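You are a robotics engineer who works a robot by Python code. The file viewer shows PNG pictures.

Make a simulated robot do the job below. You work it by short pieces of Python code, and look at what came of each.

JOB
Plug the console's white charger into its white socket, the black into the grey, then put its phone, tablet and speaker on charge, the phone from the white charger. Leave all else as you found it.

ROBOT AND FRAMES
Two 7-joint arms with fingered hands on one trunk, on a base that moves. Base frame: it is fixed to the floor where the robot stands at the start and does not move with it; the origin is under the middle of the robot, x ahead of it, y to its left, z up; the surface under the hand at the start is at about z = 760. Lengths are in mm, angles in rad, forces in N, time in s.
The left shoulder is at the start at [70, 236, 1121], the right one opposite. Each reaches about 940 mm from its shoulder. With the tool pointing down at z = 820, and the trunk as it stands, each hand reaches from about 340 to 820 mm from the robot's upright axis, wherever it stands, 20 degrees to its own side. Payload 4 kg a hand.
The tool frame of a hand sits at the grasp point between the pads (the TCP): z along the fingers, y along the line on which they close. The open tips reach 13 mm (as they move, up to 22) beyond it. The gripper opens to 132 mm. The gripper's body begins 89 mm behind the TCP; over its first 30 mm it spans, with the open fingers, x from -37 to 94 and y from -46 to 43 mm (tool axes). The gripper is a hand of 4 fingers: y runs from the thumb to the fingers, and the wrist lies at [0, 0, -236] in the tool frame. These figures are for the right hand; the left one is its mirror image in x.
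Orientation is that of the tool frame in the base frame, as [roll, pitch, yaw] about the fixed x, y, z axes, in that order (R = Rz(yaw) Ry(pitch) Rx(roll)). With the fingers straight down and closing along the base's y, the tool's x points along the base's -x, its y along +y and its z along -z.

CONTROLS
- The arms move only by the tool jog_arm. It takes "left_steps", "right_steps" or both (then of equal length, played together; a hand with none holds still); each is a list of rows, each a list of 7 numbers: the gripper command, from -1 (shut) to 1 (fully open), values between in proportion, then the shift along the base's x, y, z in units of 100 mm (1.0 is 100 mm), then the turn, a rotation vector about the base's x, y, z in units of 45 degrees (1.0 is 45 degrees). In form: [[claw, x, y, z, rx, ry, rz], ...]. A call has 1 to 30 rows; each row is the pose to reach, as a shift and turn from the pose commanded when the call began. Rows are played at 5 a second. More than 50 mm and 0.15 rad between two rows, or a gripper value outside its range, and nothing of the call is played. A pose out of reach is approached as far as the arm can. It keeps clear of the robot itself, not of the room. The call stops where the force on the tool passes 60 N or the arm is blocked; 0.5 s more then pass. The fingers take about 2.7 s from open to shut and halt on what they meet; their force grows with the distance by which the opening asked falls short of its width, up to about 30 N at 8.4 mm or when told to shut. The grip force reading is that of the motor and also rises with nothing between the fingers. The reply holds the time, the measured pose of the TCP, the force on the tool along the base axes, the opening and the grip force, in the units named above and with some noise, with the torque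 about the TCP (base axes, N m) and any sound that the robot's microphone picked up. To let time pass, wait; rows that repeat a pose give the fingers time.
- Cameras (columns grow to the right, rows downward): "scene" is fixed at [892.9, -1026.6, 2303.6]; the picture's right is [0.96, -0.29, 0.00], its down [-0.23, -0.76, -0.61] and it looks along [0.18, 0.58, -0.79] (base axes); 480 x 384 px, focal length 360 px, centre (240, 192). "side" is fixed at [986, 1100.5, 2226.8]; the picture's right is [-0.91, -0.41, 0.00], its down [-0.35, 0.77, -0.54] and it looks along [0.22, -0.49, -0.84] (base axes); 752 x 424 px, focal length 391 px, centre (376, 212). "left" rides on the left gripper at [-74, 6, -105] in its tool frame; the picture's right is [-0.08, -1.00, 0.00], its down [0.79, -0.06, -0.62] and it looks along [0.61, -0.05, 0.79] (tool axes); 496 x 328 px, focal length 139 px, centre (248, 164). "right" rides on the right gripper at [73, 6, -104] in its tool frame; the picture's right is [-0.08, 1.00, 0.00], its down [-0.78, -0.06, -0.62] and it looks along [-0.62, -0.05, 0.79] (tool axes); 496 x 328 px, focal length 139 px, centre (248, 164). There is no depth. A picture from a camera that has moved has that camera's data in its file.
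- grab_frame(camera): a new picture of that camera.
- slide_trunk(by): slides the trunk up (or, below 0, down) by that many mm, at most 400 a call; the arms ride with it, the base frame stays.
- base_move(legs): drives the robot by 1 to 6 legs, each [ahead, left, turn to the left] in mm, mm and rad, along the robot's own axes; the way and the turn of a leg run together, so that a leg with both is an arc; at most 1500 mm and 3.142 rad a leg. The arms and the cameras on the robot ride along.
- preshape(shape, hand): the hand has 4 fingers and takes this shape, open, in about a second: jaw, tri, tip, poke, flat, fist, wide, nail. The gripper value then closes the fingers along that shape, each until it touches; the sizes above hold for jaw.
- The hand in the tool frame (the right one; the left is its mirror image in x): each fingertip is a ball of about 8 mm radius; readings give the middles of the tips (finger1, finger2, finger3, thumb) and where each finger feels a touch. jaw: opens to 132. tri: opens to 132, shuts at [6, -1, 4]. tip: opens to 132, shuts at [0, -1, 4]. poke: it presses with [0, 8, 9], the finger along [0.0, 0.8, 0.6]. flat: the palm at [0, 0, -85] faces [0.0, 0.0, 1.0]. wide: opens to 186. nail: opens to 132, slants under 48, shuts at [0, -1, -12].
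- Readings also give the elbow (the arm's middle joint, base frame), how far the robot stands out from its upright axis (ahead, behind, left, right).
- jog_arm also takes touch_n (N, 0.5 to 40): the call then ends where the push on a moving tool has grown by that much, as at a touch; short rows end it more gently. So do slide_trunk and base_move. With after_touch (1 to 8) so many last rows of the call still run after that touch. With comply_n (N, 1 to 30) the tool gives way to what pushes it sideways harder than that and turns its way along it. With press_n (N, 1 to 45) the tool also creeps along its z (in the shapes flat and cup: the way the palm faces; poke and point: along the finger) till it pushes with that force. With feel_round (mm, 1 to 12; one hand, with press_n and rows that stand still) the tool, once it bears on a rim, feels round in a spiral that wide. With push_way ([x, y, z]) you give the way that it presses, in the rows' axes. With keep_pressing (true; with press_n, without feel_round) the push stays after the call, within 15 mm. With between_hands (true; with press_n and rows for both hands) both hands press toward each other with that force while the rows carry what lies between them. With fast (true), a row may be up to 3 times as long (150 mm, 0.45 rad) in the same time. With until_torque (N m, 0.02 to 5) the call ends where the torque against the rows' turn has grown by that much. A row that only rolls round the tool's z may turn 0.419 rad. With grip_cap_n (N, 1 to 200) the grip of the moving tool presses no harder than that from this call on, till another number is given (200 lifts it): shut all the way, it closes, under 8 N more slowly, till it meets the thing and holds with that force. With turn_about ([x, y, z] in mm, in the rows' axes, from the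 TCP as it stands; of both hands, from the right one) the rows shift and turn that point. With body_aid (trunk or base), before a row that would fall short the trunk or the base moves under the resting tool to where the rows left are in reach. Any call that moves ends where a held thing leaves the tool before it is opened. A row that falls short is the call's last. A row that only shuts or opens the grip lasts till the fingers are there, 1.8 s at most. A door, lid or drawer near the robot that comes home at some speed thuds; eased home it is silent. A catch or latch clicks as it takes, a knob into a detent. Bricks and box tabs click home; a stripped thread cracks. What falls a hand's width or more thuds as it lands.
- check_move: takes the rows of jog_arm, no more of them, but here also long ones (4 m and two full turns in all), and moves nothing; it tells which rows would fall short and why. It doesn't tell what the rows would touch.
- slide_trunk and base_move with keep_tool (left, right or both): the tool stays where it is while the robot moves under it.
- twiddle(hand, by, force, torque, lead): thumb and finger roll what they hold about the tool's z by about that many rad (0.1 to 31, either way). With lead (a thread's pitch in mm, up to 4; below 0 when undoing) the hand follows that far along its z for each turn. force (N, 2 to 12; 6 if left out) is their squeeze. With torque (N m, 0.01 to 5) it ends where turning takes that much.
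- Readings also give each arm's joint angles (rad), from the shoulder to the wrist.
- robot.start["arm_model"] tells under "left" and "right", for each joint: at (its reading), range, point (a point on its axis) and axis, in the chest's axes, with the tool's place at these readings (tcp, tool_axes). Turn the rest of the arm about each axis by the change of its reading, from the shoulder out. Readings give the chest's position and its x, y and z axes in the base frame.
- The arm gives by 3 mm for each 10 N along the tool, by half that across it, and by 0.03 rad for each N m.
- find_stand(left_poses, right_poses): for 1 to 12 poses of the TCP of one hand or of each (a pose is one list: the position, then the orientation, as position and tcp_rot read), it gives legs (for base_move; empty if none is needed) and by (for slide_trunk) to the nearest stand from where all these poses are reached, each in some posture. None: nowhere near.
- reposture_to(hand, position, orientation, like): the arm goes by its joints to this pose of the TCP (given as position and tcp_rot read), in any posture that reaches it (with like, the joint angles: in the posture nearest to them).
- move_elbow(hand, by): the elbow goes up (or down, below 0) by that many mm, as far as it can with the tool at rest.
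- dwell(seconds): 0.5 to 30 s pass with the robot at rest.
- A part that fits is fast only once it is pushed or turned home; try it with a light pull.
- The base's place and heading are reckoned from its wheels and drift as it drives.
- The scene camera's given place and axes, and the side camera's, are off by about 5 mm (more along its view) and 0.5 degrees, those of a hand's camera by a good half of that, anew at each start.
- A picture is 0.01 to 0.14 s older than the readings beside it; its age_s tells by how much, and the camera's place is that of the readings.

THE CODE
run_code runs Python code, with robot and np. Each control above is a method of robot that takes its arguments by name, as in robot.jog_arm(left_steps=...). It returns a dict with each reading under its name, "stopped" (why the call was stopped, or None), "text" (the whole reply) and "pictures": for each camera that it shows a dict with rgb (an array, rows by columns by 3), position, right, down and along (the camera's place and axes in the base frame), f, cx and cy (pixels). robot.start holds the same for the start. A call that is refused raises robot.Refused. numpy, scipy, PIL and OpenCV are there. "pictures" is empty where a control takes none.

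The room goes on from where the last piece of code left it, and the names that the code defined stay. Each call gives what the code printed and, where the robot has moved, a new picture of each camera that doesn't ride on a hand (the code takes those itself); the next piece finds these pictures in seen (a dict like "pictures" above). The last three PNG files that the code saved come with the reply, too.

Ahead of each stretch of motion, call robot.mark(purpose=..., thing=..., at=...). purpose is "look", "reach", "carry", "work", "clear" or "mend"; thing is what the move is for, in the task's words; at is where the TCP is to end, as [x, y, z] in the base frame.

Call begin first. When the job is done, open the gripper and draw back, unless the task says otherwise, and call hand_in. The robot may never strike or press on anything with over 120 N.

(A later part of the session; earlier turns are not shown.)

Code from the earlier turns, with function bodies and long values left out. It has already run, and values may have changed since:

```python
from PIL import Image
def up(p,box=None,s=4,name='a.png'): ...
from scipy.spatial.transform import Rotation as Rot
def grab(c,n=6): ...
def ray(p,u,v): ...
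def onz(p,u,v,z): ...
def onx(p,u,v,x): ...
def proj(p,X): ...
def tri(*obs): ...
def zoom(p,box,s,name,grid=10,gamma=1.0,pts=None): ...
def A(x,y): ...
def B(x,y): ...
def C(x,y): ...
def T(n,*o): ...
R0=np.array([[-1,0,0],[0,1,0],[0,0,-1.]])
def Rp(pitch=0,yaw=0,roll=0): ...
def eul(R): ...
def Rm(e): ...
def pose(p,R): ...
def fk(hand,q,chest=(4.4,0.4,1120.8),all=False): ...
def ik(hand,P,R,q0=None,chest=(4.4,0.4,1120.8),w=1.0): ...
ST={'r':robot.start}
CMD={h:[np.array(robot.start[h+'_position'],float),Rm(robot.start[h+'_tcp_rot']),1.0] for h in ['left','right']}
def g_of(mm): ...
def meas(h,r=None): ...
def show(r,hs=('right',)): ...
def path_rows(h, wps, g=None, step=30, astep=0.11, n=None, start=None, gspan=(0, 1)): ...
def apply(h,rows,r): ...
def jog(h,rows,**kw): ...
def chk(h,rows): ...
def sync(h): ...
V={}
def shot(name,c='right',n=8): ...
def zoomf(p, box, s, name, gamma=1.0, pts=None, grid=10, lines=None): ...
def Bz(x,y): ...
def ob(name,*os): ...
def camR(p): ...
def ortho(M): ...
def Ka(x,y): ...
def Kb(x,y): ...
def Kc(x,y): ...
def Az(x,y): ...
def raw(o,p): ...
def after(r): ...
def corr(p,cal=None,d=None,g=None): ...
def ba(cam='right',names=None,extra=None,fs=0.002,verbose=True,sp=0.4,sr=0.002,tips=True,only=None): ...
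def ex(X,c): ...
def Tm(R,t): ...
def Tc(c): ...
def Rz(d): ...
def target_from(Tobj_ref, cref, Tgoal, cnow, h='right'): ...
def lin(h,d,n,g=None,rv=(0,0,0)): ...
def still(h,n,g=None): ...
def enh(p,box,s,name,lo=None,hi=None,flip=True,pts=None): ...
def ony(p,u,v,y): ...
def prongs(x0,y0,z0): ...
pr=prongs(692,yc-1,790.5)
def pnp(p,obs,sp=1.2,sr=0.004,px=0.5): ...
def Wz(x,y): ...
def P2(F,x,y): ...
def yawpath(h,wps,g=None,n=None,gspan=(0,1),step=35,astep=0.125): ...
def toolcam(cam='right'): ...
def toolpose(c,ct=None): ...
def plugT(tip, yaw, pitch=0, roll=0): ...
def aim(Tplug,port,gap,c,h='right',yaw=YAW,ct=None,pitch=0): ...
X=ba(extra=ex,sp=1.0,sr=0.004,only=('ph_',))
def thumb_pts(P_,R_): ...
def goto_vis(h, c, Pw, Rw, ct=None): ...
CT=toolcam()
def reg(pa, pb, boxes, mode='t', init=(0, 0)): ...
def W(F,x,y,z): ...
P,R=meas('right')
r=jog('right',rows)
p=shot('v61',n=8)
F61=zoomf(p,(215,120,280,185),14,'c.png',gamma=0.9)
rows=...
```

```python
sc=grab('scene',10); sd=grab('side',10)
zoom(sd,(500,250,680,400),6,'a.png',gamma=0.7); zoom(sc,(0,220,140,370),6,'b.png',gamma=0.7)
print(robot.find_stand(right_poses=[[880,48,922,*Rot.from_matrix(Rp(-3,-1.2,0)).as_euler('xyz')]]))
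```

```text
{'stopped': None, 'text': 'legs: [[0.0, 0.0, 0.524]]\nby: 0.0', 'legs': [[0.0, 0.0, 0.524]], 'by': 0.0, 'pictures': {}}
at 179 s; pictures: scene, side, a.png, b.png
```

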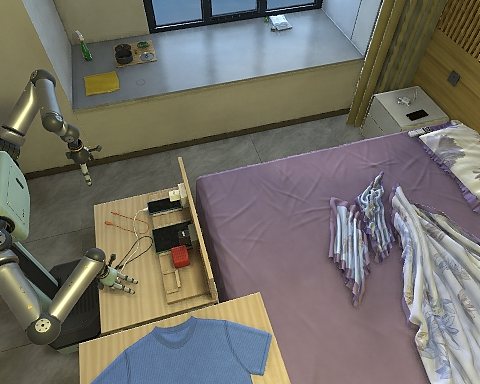

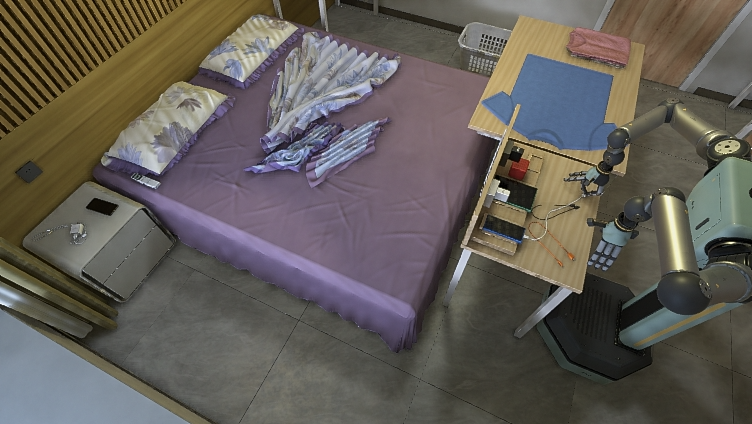

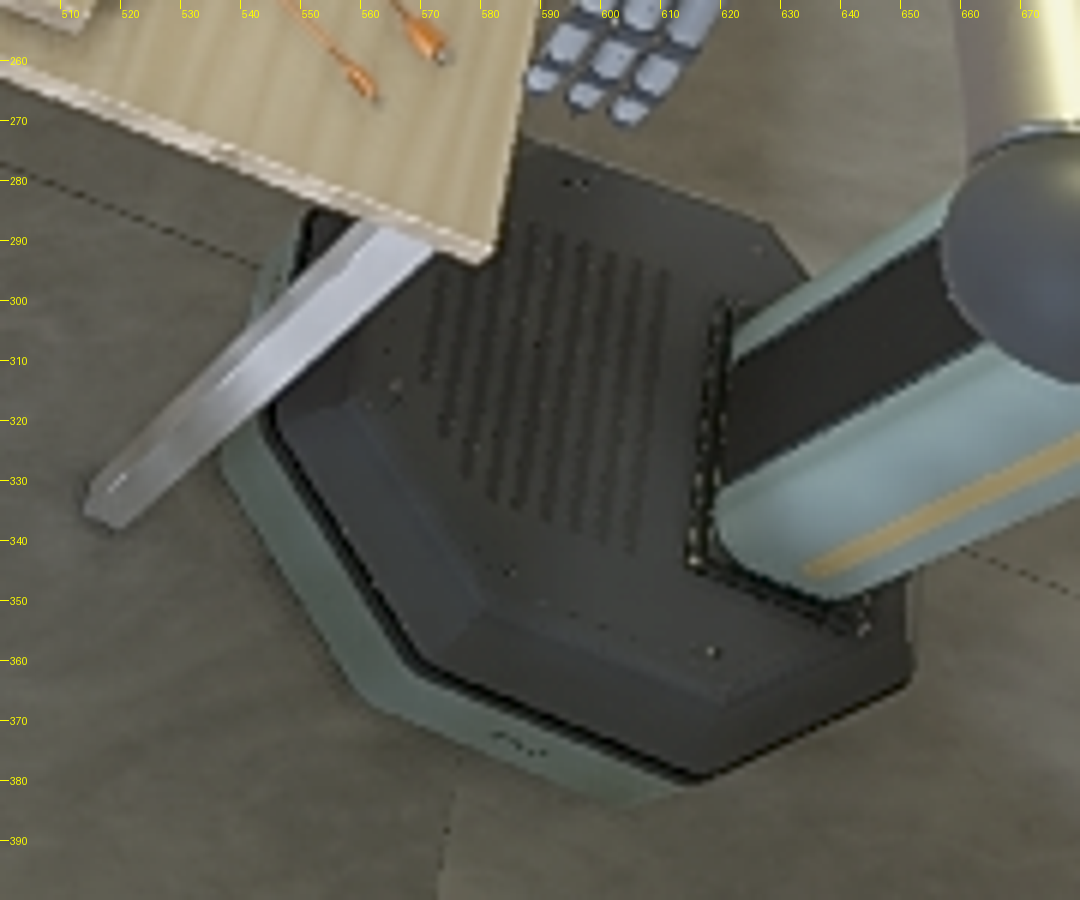

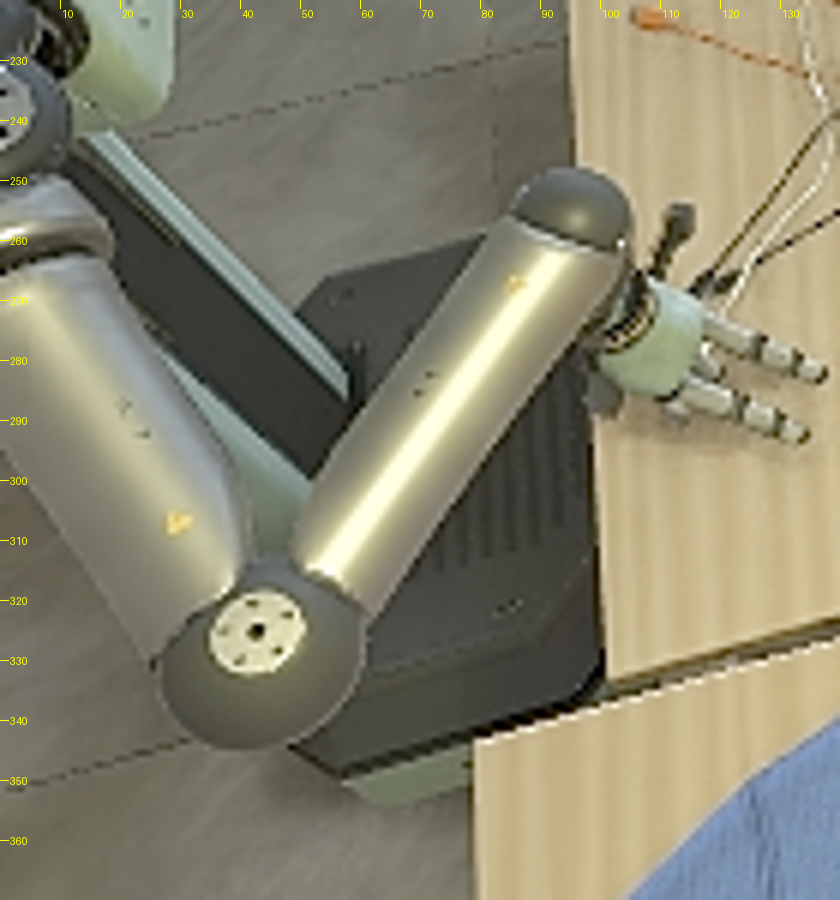

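```python
for nm,u,v,z in [('leg foot a',514,334,0),('leg foot b',519.5,338,0),('base lo FL1',536.5,327,30),('base lo FL2',561,367,30),('base lo RL',605,383.5,30),('base hi FL1',544,321,150),('base hi FL2',569.5,360.5,150),('base hi RL',616,380.5,150),('hi RL2',652,362.5,150),('hi FR',551,285,150),('leg top a',560,286.5,600),('leg top b',572,292,600)]:
    print(nm,onz(sd,u,v,z).round(0))
for nm,u,v,z in [('other table corner',79,343.5,760),('edge',140,326.5,760),('own corner',101.5,333,760),('base R',57,349.5,150),('base R2',97,337,150)]:
    print(nm,onz(sc,u,v,z).round(0))
```

```text
leg foot a [531. 215.   0.]
leg foot b [497. 225.   0.]
base lo FL1 [431. 136.  30.]
base lo FL2 [267. 297.  30.]
base lo RL [ 44. 285.  30.]
base hi FL1 [431. 140. 150.]
base hi FL2 [273. 291. 150.]
base hi RL [ 47. 293. 150.]
hi RL2 [-110.  129.  150.]
hi FR [436. -83. 150.]
leg top a [518. 164. 600.]
leg top b [465. 169. 600.]
other table corner [ 384. -444.  760.]
edge [ 631. -449.  760.]
own corner [ 475. -428.  760.]
base R [  64. -211.  150.]
base R2 [ 284. -207.  150.]
at 179 s; pictures: none, as the robot has not moved
```

```python
robot.mark(purpose='mend',thing="white cable's big plug: take it with the nails",at=[539,-240.5,758])
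c=corr(V['v61'])
reL,reR=W(F61,400,612,768.5),W(F61,627,610,768.5); re=(reL+reR)/2; print(reL.round(1),reR.round(1))
r=robot.preshape(shape='nail',hand='right'); ST['r']=r; CMD['right'][2]=1.0
p=shot('v62',n=6); F62=zoomf(p,(215,120,280,185),14,'c.png',gamma=0.9)
r=jog('right',still('right',2,g_of(34))); print(r['right_fingertips'])
```

```text
[ 550.5 -237.2  768.5] [ 536.3 -229.2  768.5]
t 183.0 stopped None
right [ 543.  -245.2  778.6] pitch,roll,yaw [-3.3200e+00 -3.0000e-02 -1.1594e+02] F [-0.5, -0.1, -0.3] T [0.03, 0.03, -0.02] open 36.0 gf 0.1 q [0.918, 1.154, -1.211, 2.224, -1.466, -0.346, 3.016]
  | left_mean force: [0.05, 0.03, 0.05]
  | right_mean force: [-0.07, 0.03, 0.09]
  | right joints allow a turn about the tool's z of: [0.0, -5.934]
[[23.0, 100.9, -11.1], [-0.1, 24.7, -11.6], [-23.2, 101.2, -10.9], [0.1, -27.9, -13.0]]
at 183 s; pictures: scene, side, c.png
```

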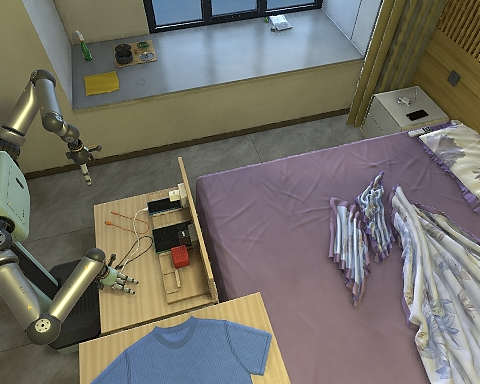

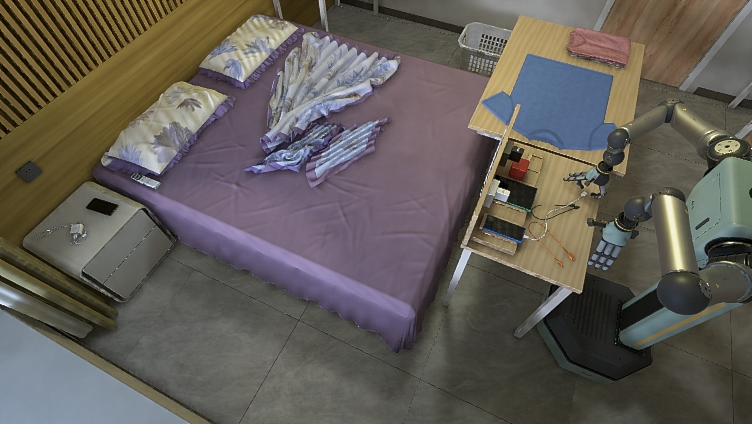

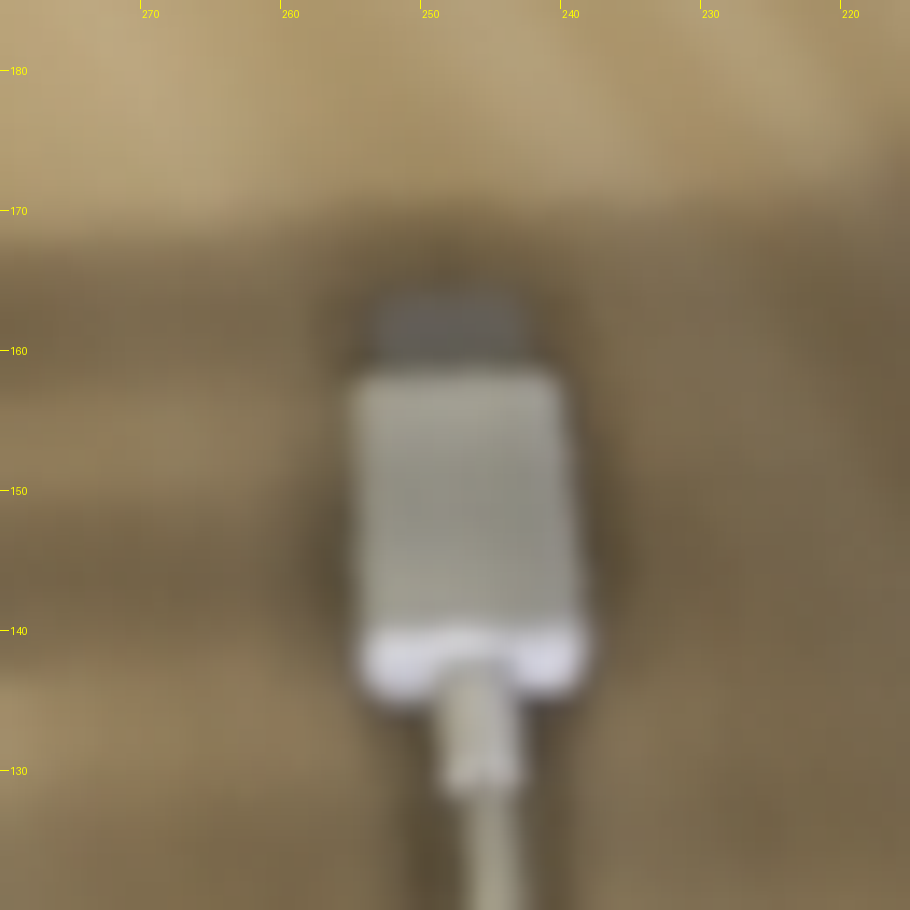

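```python
c=corr(V['v62'])
sh,re=W(F62,456,373,769),W(F62,473,630,769); d=sh-re; print(sh.round(1),re.round(1),np.linalg.norm(d),np.degrees(np.arctan2(d[1],d[0])))
u_=d/np.linalg.norm(d); pinch=sh-14.5*u_
Rw=Rp(-3.3,-115.5,0.6); Pw=np.r_[pinch[:2],770.5]-Rw@np.array([0,-2,-11.5])
Pt,Rt=goto_vis('right',c,Pw,Rw); print(Pt)
rows=path_rows('right',[(Pt,Rt)],g=g_of(27),n=5); chk('right',rows)
r=jog('right',rows); print(r['right_fingertips'])
r=jog('right',still('right',4),press_n=4); print(r['right_fingertips'])
p=shot('v63',n=6); F63=zoomf(p,(215,130,280,195),14,'c.png',gamma=0.9)
```

```text
[ 536.1 -252.4  769. ] [ 545.8 -233.4  769. ] 21.344700901633683 -117.02232854084619
[ 544.11343559 -239.89403078  760.37958319]
check: every row is in reach
right fingertips at the last pose, as now bent (base frame): [[646.0, -263.0, 773.0], [567.0, -251.0, 771.0], [626.0, -304.0, 770.0], [519.0, -229.0, 771.0]]
t 184.5 stopped None
right [ 547.1 -239.7  761.2] pitch,roll,yaw [  -3.32    0.43 -115.34] F [1.0, -0.1, 0.0] T [0.01, -0.02, 0.0] open 26.3 gf 0.1 q [1.011, 1.14, -1.388, 2.185, -1.363, -0.377, 2.986]
  | right joints allow a turn about the tool's z of: [0.0, -5.934]
[[23.1, 101.6, -10.1], [-0.1, 21.0, -10.7], [-22.7, 103.1, -13.2], [-0.4, -23.1, -12.2]]
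t 185.5 stopped None
right [ 545.4 -241.1  756.2] pitch,roll,yaw [  -3.21    0.43 -115.34] F [0.0, -0.8, 4.1] T [0.02, -0.02, -0.01] open 27.3 gf 0.0 q [1.004, 1.136, -1.391, 2.178, -1.356, -0.384, 2.979]
  | left_mean force: [0.24, 0.17, 0.12]
  | right_mean force: [-0.23, -0.49, 1.46]
  | right_touch: [-, [-4.8, 15.6, -3.3], -, [-3.4, -19.8, -4.5]]
  | right joints allow a turn about the tool's z of: [0.0, -5.934]
[[22.9, 101.6, -11.7], [-0.1, 21.0, -10.7], [-22.7, 103.1, -12.0], [-0.2, -22.7, -13.0]]
at 186 s; pictures: scene, side, c.png
```

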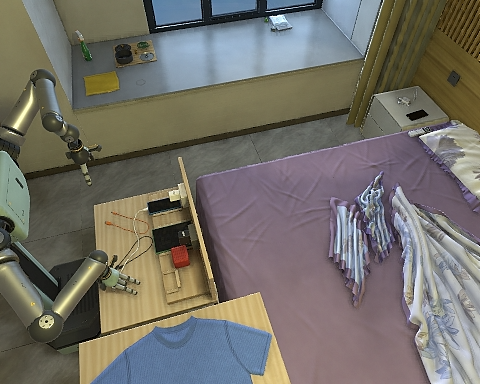

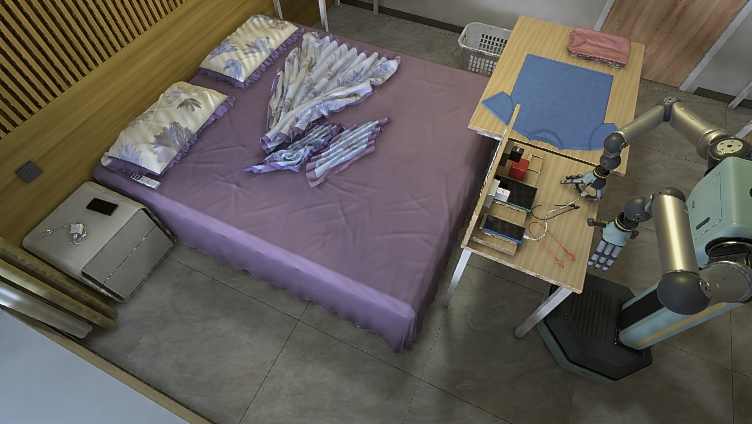

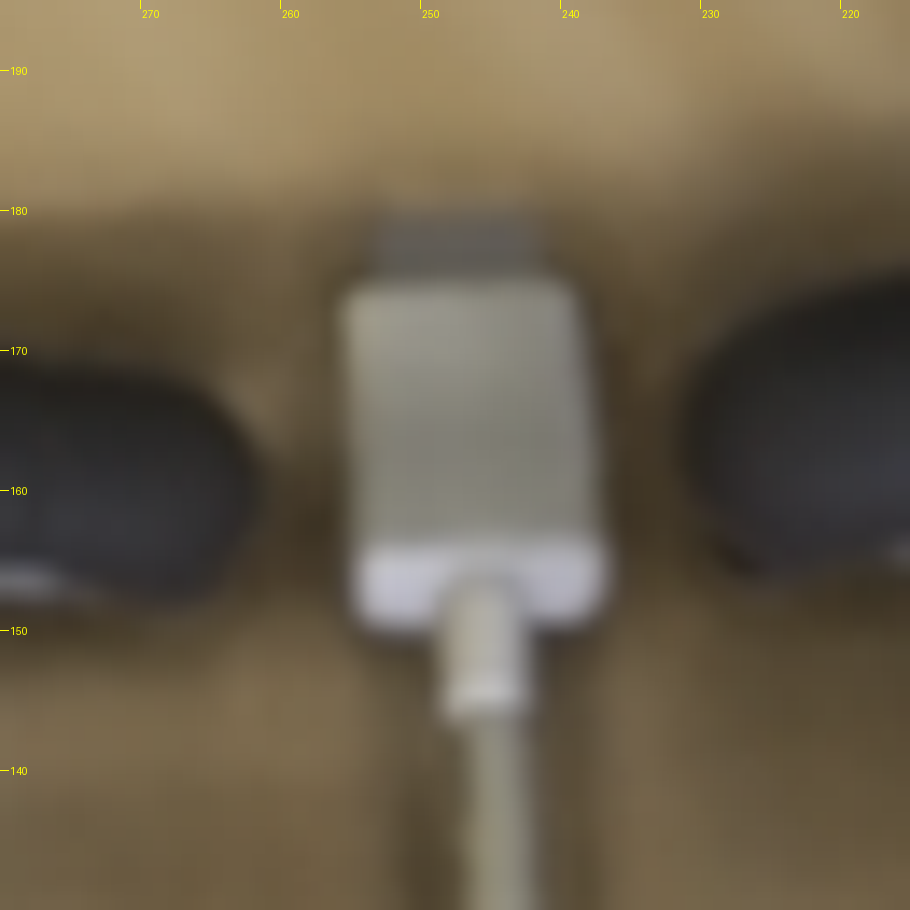

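```python
r=jog('right',still('right',3,-1),press_n=4,grip_cap_n=28); print(r['right_fingertips'])
p=shot('v64',n=6); F64=zoomf(p,(215,130,280,195),14,'b.png',gamma=0.9)
robot.mark(purpose='carry',thing="white cable's big plug",at=[552,-228,795])
P,R=meas('right'); CMD['right'][0]=P+[0,0,-1.5]; CMD['right'][1]=R
rows=yawpath('right',[(P+[0.5,1,10],(-3.3,-114,0.6)),(P+[7,13,38],(-3.3,-105,0.3))],g=-1,n=6)
r=jog('right',rows); print(r['right_fingertips'])
p=shot('v65',n=8); F65=zoomf(p,(215,130,280,195),14,'c.png',gamma=0.9)
```

```text
t 186.6 stopped None
right [ 546.1 -238.9  755.4] pitch,roll,yaw [  -3.32    0.32 -115.33] F [0.0, 0.5, 2.9] T [-0.04, 0.01, -0.02] open 14.2 gf 28.1 q [1.002, 1.138, -1.391, 2.176, -1.354, -0.384, 2.978]
  | left_mean force: [-0.1, 0.2, 0.22]
  | right_mean force: [-0.14, -0.07, 4.2]
  | right_touch: [-, [-0.5, 7.0, -11.6], -, [-0.8, -12.8, -9.6]]
  | right joints allow a turn about the tool's z of: [0.0, -5.934]
[[22.9, 101.6, -11.7], [0.1, 13.1, -11.9], [-22.7, 101.9, -12.4], [0.2, -17.0, -12.8]]
t 188.3 stopped None
right [ 552.3 -227.4  796. ] pitch,roll,yaw [  -3.44    0.26 -105.02] F [-0.1, 0.3, -0.2] T [-0.01, -0.03, -0.03] open 9.7 gf 27.5 q [1.272, 1.119, -1.56, 2.239, -1.386, -0.257, 2.92]
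  | right_touch: [-, [0.2, 6.8, -8.3], -, [-0.1, -8.6, -8.6]]
  | right joints allow a turn about the tool's z of: [0.0, -5.934]
[[22.5, 77.9, 4.1], [-0.6, 12.1, -11.5], [-23.3, 84.7, 1.3], [0.5, -15.5, -13.1]]
at 188 s; pictures: scene, side, b.png, c.png
```

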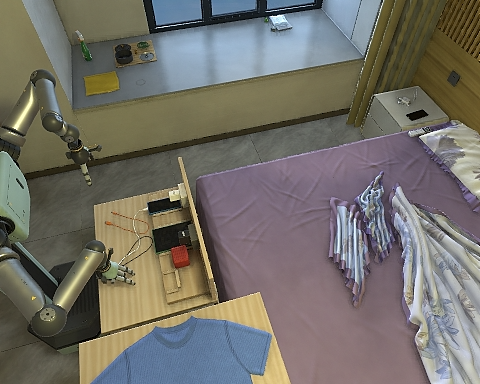

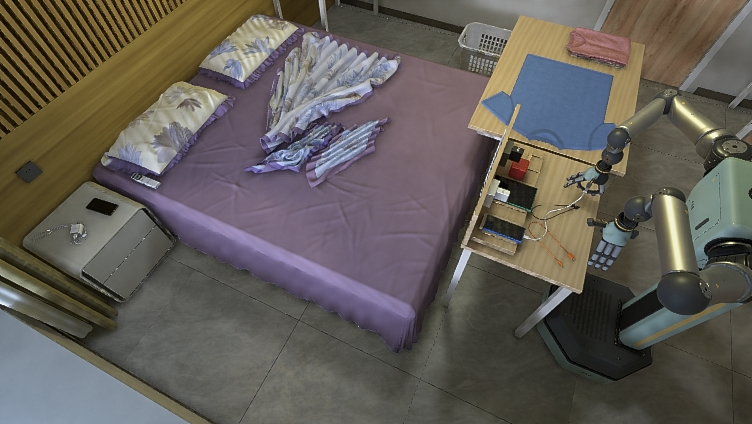

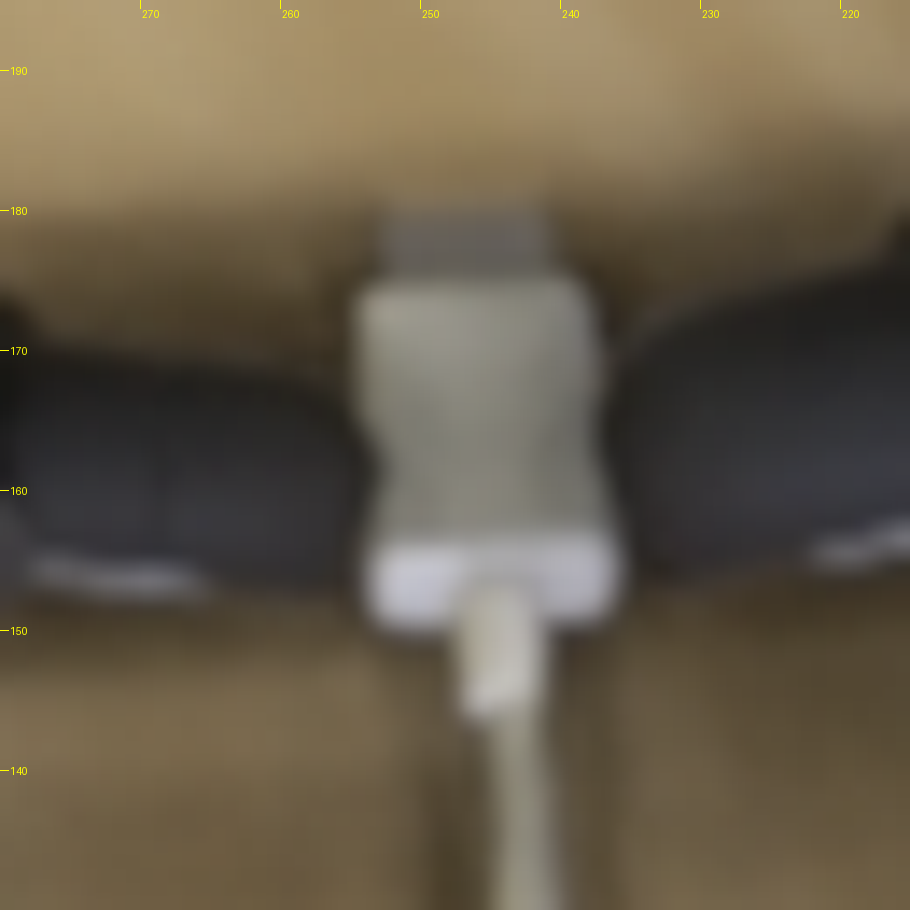

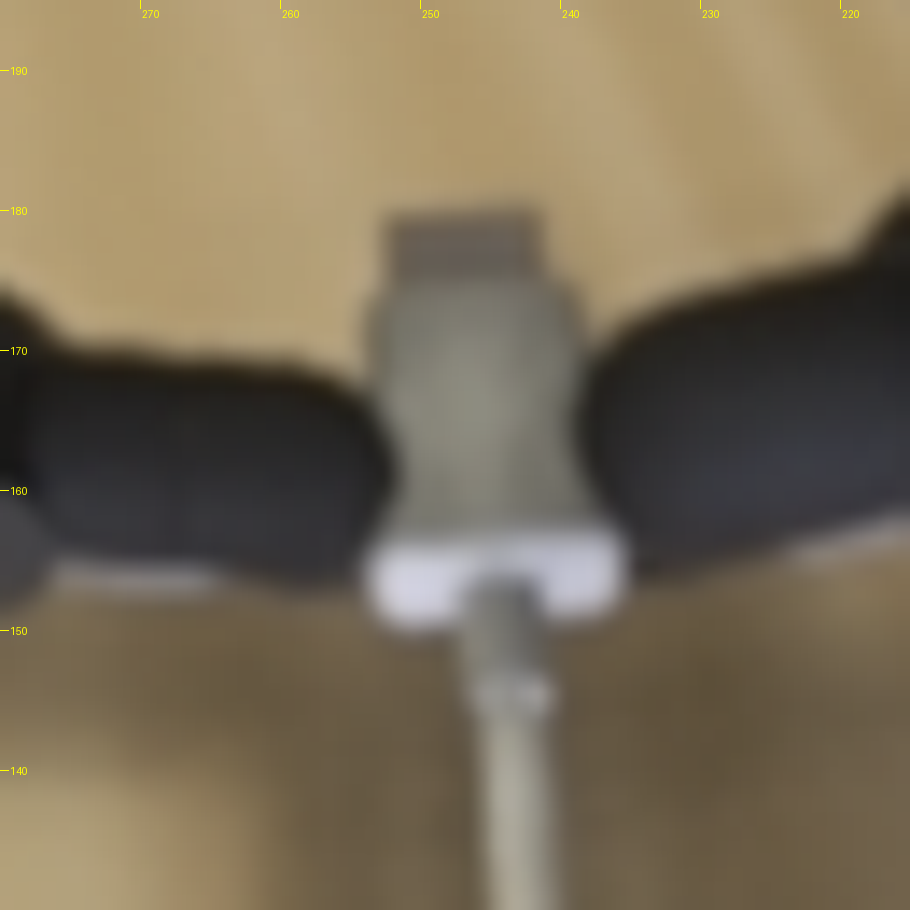

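```python
def Tz(uv,z,ct=None):
    ct=ct or CT
    d=ct['along']+ct['right']*(uv[0]-248)/ct['f']+ct['down']*(uv[1]-164)/ct['f']; t=(z-ct['position'][2])/d[2]; return ct['position']+t*d
for nm,F,xy,z in [('tip',F65,(463,211),-11.8),('sh',F65,(470,280),-13.4),('reTop',F65,(495,538),-12.5),('reBot',F65,(498,627),-4.2),('sr',F65,(510,708),-8.0)]:
    print(nm,Tz(F(*xy)[1:],z).round(1))
robot.mark(purpose='carry',thing="white cable's big plug to the white charger",at=[822,49,921])
rows=yawpath('right',[([575,-150,875],(-3,-72,0)),([650,-10,925],(-2.5,-28,0)),([742,69,921],(-2.5,-1.2,0))],g=-1)
print(len(rows)); chk('right',rows)
r=jog('right',rows)
p=shot('v66',n=6); Image.fromarray(p['rgb']).rotate(180).resize((992,656),Image.BICUBIC).save('a.png')
```

```text
tip [-22.3  -3.1 -11.8]
sh [-14.1  -2.9 -13.4]
reTop [  6.9  -2.8 -12.5]
reBot [ 8.1 -3.1 -4.2]
sr [16.4 -3.  -8. ]
18
check: every row is in reach
right fingertips at the last pose, as now bent (base frame): [[720.0, 147.0, 919.0], [743.0, 80.0, 933.0], [766.0, 153.0, 920.0], [742.0, 52.0, 935.0]]
t 193.2 stopped None
right [742.5  68.5 921.7] pitch,roll,yaw [-2.52  0.21 -1.19] F [1.3, 0.3, 1.0] T [0.01, -0.01, 0.05] open 9.7 gf 28.2 q [1.934, -0.028, -2.08, 1.293, -1.169, 0.529, 1.349]
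  | right_touch: [-, [-0.2, 7.4, -8.6], -, [-0.4, -9.1, -7.8]]
  | right joints allow a turn about the tool's z of: [1.745, -4.712]
at 193 s; pictures: scene, side, a.png
```

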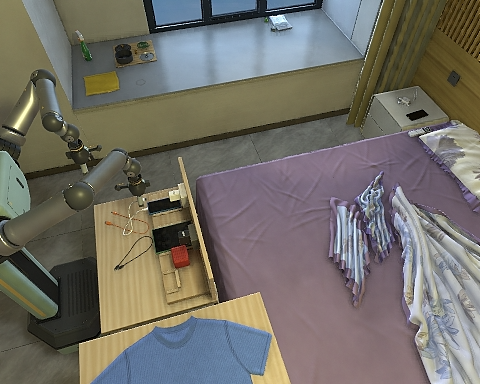

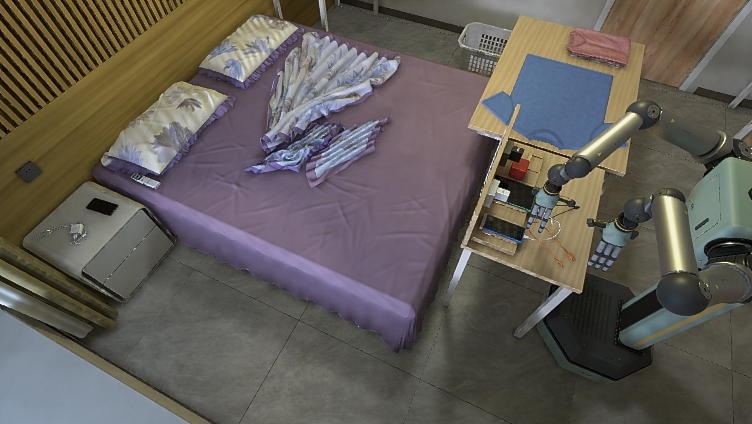

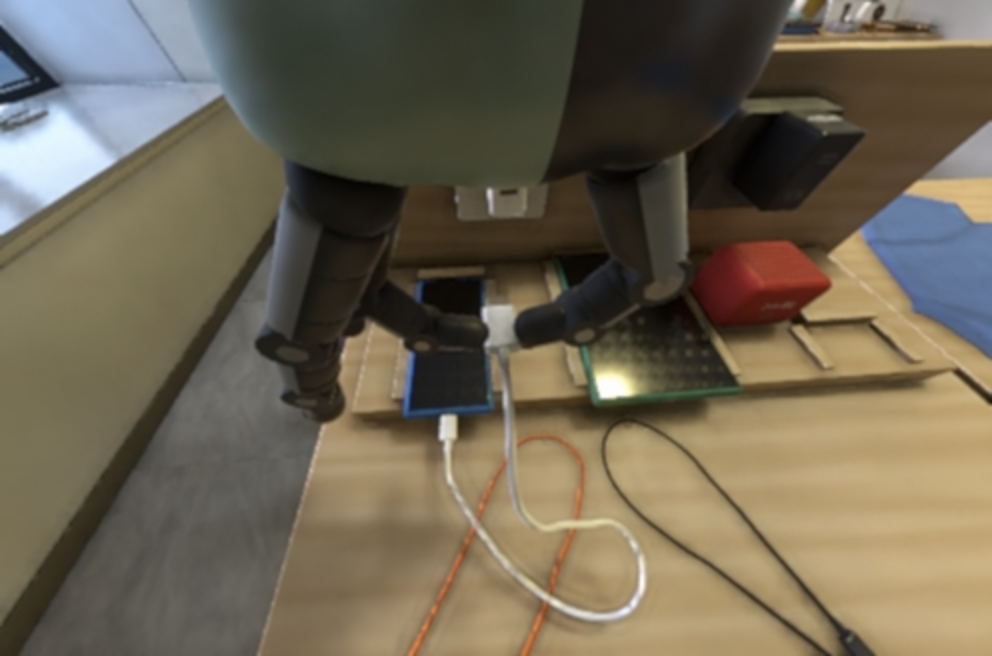

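```python
Fv66=enh(V['v66'],(215,205,275,240),14,'b.png')
r=robot.base_move(legs=[[80,-20,0]]); after(r)
p=shot('v67',n=10); Image.fromarray(p['rgb']).rotate(180).resize((992,656),Image.BICUBIC).save('a.png')
F67=zoomf(p,(215,145,280,215),13,'c.png',gamma=0.9)
```

```text
t 194.9 stopped None
left [ 624.2  200.9 1040.7] pitch,roll,yaw [-0.06 -0.03 -0.03] F [-0.4, -0.4, 0.7] T [0.01, 0.02, 0.0] open 131.8 gf 0.1 q [2.185, 0.778, -1.696, 2.372, -1.471, 0.524, -1.548]
right [822.   46.8 922.5] pitch,roll,yaw [-2.52  0.15 -1.24] F [-0.5, -0.4, 0.2] T [-0.01, 0.05, 0.02] open 9.7 gf 27.9 q [1.934, -0.028, -2.079, 1.297, -1.169, 0.527, 1.351]
  | right_touch: [-, [0.2, 6.8, -8.4], -, [-0.3, -9.2, -9.0]]
[257.7, 25.1, -0.006] [259.7, 23.9, 1203.5]
at 195 s; pictures: scene, side, b.png, a.png, c.png
```

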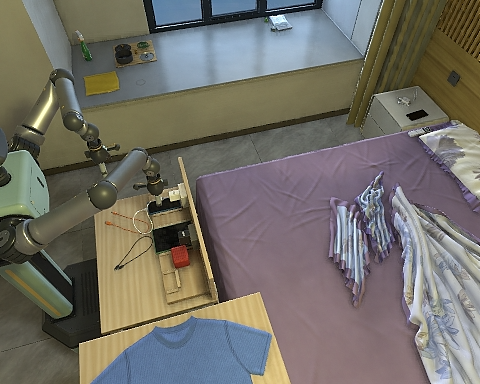

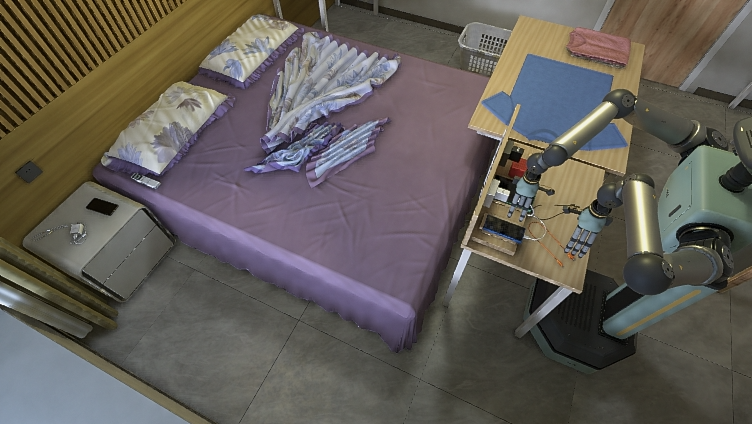

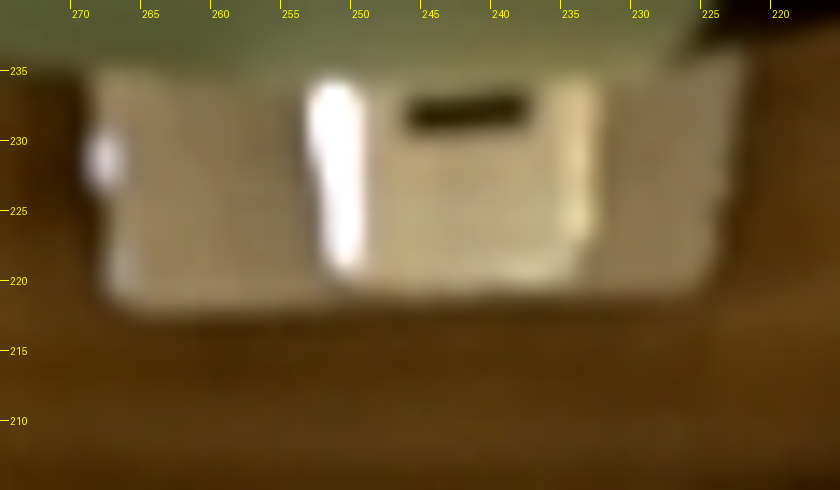

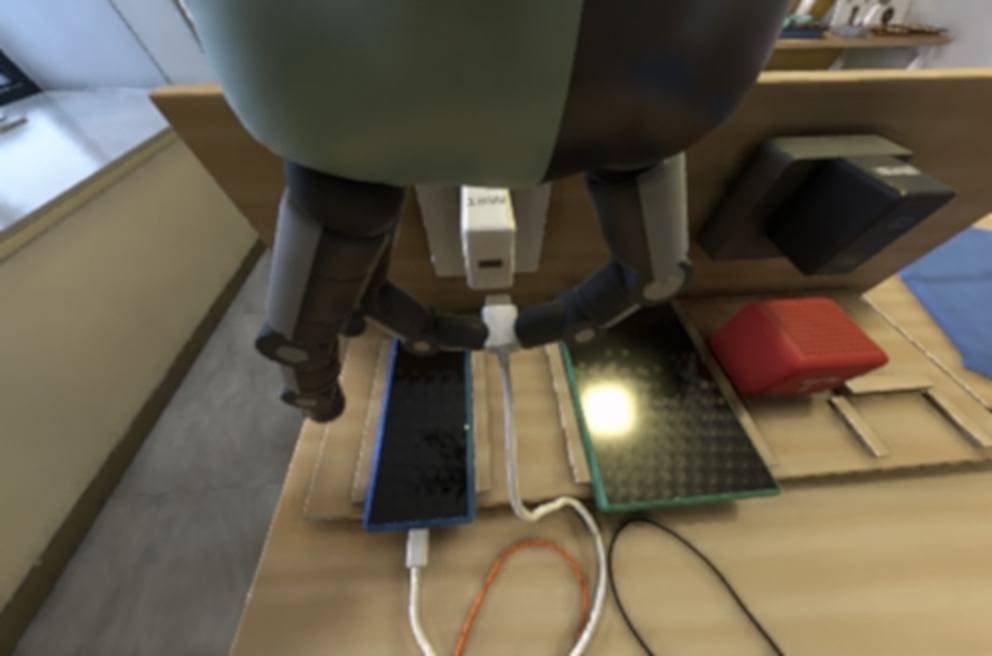

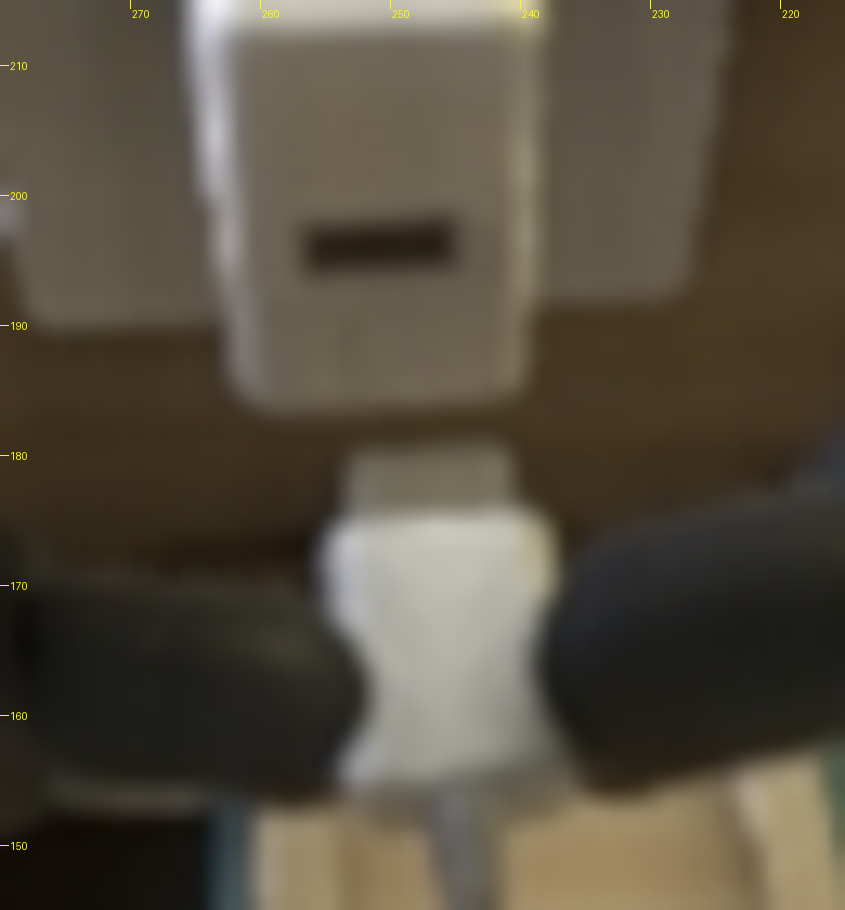

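```python
c=corr(V['v67']); Tp=toolpose(c); print(Tp[:3,3].round(1))
o66=Fv66(467,111); o67=F67(380,245)
print('tri',tri([(corr(o66[0]),*o66[1:]),(corr(o67[0]),*o67[1:])]) )
print('on z',onz(c,*o67[1:],929.5).round(1),'on x',onx(c,*o67[1:],876).round(1), X['wc_port'].round(1))
for nm,xy,z in [('tip',(428,445),-12.0),('sh',(438,513),-13.5),('reTop',(458,776),-12.5)]:
    print(nm,Tz(F67(*xy)[1:],z).round(1))
pl=onx(c,*F67(303,248)[1:],876); pr=onx(c,*F67(457,241)[1:],876); print('port L,R',pl.round(1),pr.round(1),np.linalg.norm(pl-pr))
print('port top/bot',onx(c,*F67(380,221)[1:],876).round(1),onx(c,*F67(380,269)[1:],876).round(1))
print('tip L,R',Tz(F67(343,452)[1:],-12).round(1),Tz(F67(513,440)[1:],-12).round(1))
```

```text
[822.9  48.1 921.2]
Traceback (most recent call last):
  File "code115", line 3, in <module>
    print('tri',tri([(corr(o66[0]),*o66[1:]),(corr(o67[0]),*o67[1:])]) )
                ~~~^^^^^^^^^^^^^^^^^^^^^^^^^^^^^^^^^^^^^^^^^^^^^^^^^^^
  File "code2", line 22, in tri
    for p,u,v in obs:
        ^^^^^
ValueError: not enough values to unpack (expected 3, got 2)
at 195 s; pictures: none, as the robot has not moved
```

```python
print('tri',tri((corr(o66[0]),*o66[1:]),(corr(o67[0]),*o67[1:])) )
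print('on z',onz(c,*o67[1:],929.5).round(1),'on x',onx(c,*o67[1:],876).round(1), X['wc_port'].round(1))
for nm,xy,z in [('tip',(428,445),-12.0),('sh',(438,513),-13.5),('reTop',(458,776),-12.5)]:
    print(nm,Tz(F67(*xy)[1:],z).round(1))
pl=onx(c,*F67(303,248)[1:],876); pr=onx(c,*F67(457,241)[1:],876); print('port L,R',pl.round(1),pr.round(1),np.linalg.norm(pl-pr))
print('port top/bot',onx(c,*F67(380,221)[1:],876).round(1),onx(c,*F67(380,269)[1:],876).round(1))
print('tip L,R',Tz(F67(343,452)[1:],-12).round(1),Tz(F67(513,440)[1:],-12).round(1))
```

```text
tri (array([876.99438708,  45.94013881, 925.95698171]), [[-0.1, -0.0], [0.1, 0.0]])
on z [872.9  46.1 929.5] on x [876.   45.9 926.8] [874.7  47.1 929.4]
tip [-23.3  -3.  -12. ]
sh [-14.7  -3.1 -13.5]
reTop [  8.2  -2.6 -12.5]
port L,R [876.   52.8 927. ] [876.   39.  926.7] 13.7777055726522
port top/bot [876.   45.9 929.5] [876.  46. 924.]
tip L,R [-23.    3.6 -12. ] [-23.4  -9.6 -12. ]
at 195 s; pictures: none, as the robot has not moved
```

```python
PLUGA=plugT([-23.3,-3.0,-9.75],-0.3,pitch=3.3,roll=-1.0)
portW=onx(c,*o67[1:],875)
Pt,Rt,e=aim(PLUGA,portW+[0,0,1.0],8,c); print(Pt,Rot.from_matrix(Rt@R0.T).as_euler('xyz',degrees=True))
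r=jog('right',path_rows('right',[(Pt,Rt)],g=-1,n=5))
p=shot('v68',n=10); F68=zoomf(p,(222,160,272,210),18,'c.png',gamma=0.9,grid=5)
```

```text
port - tip (along, left, up) [28.38  2.04 -1.25] plug rpy [-0.9 -0.8 -1.5] tool [822.9  48.1 921.2]
[842.31028543  48.39473041 921.59994578] [ 1.05191726  3.27554289 -0.88699526]
t 196.6 stopped None
right [842.1  49.  920.5] pitch,roll,yaw [-3.27  1.06 -1.01] F [0.7, 0.1, 1.0] T [0.0, -0.03, -0.01] open 9.7 gf 28.1 q [1.916, -0.065, -2.117, 1.175, -1.164, 0.59, 1.271]
  | right_touch: [-, [0.1, 6.3, -7.9], -, [-0.5, -9.4, -8.9]]
  | right joints allow a turn about the tool's z of: [1.92, -4.712]
at 197 s; pictures: scene, side, c.png
```

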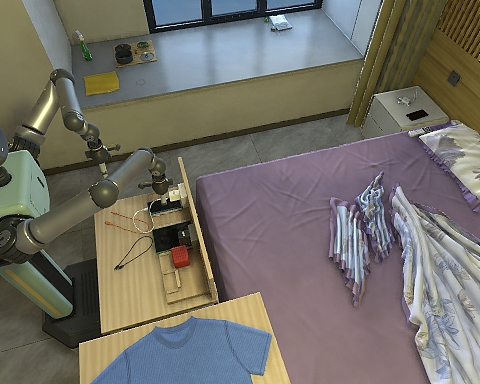

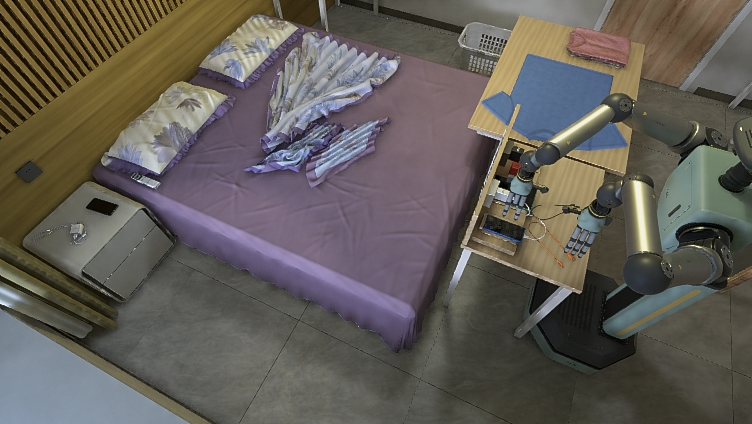

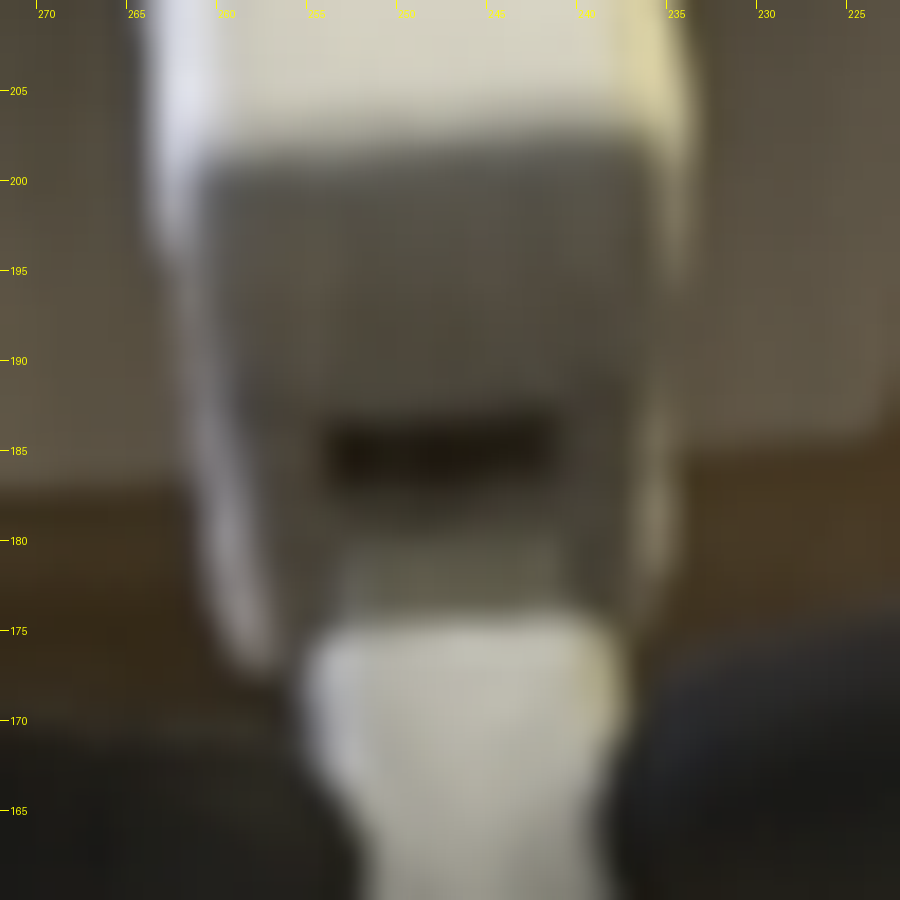

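```python
c68=corr(V['v68']); o68=F68(441,452)
print('tri',tri((corr(o66[0]),*o66[1:]),(corr(o67[0]),*o67[1:]),(c68,*o68[1:])))
print('onx',onx(c68,*o68[1:],875).round(1), toolpose(c68)[:3,3].round(1))
print({k:v.round(1).tolist() for k,v in X.items()})
allp=list(X.values())
for k in ['v67','v68']:
    q=corr(V[k]); zoomf(q,(0,40,496,310),2.6,k+'.png',pts=allp,grid=50,gamma=0.8)
```

```text
tri (array([875.40512869,  45.90596362, 926.86924599]), [[-0.2, 0.0], [-0.0, -0.3], [0.4, 0.3]])
onx [875.   45.5 926.8] [841.9  49.4 920. ]
{'w_tl': [556.0, 17.4, 804.1], 'w_tr': [556.0, -8.8, 803.8], 'w_port': [554.5, 4.2, 782.6], 'oA': [548.6, 104.2, 763.9], 'oS': [586.8, 157.0, 763.8], 'oStip': [569.6, 167.5, 764.8], 'b1': [563.1, -153.8, 762.9], 'b2': [608.2, -200.7, 762.8], 'k_tl': [646.4, -251.5, 819.2], 'k_tr': [645.6, -283.1, 819.4], 'k_bl': [644.5, -251.8, 762.0], 'k_br': [645.4, -282.9, 761.3], 'k_c': [643.1, -266.9, 804.4], 'tab_rail': [772.1, -14.8, 791.4], 'oA_c1': [536.9, 105.6, 766.4], 'oA_c2': [544.9, 117.1, 765.7], 'oA_c3': [561.3, 101.9, 768.1], 'oA_c4': [529.8, 112.0, 763.7], 'ws_bl': [927.6, 88.5, 872.1], 'ws_br': [925.4, 2.6, 872.3], 'ws_h1': [926.5, 54.3, 930.5], 'ws_h2': [926.2, 37.5, 930.4], 'ws_h3': [926.5, 54.0, 901.2], 'ws_h4': [926.2, 37.9, 901.1], 'gs_bl': [922.7, -151.3, 873.4], 'ph_rail': [773.4, 62.3, 791.5], 'ws_tl': [927.2, 89.5, 959.0], 'ws_tr': [925.3, 2.8, 959.0], 'gs_h1': [922.1, -186.2, 930.3], 'gs_h2': [921.8, -202.2, 930.3], 'gs_h3': [922.1, -186.5, 901.2], 'gs_h4': [921.8, -202.1, 901.2], 'gs_e': [922.0, -194.3, 912.6], 'gs_tr': [921.3, -236.2, 957.5], 'gs_br': [921.2, -235.9, 873.4], 'sp_port': [823.4, -219.6, 811.9], 'tab_port': [750.9, -91.0, 794.4], 'panel_tr': [947.9, -435.5, 988.4], 'k_a': [642.9, -267.0, 776.5], 'k_fl': [691.8, -252.4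, 819.5], 'wc_port': [874.7, 47.1, 929.4], 'gs_tl': [922.9, -151.1, 957.3], 'ph_port': [755.2, 108.8, 793.1], 'ph_sl': [759.2, 142.4, 801.6], 'ph_sr': [760.9, 73.7, 799.1]}
at 197 s; pictures: v67.png, v68.png
```

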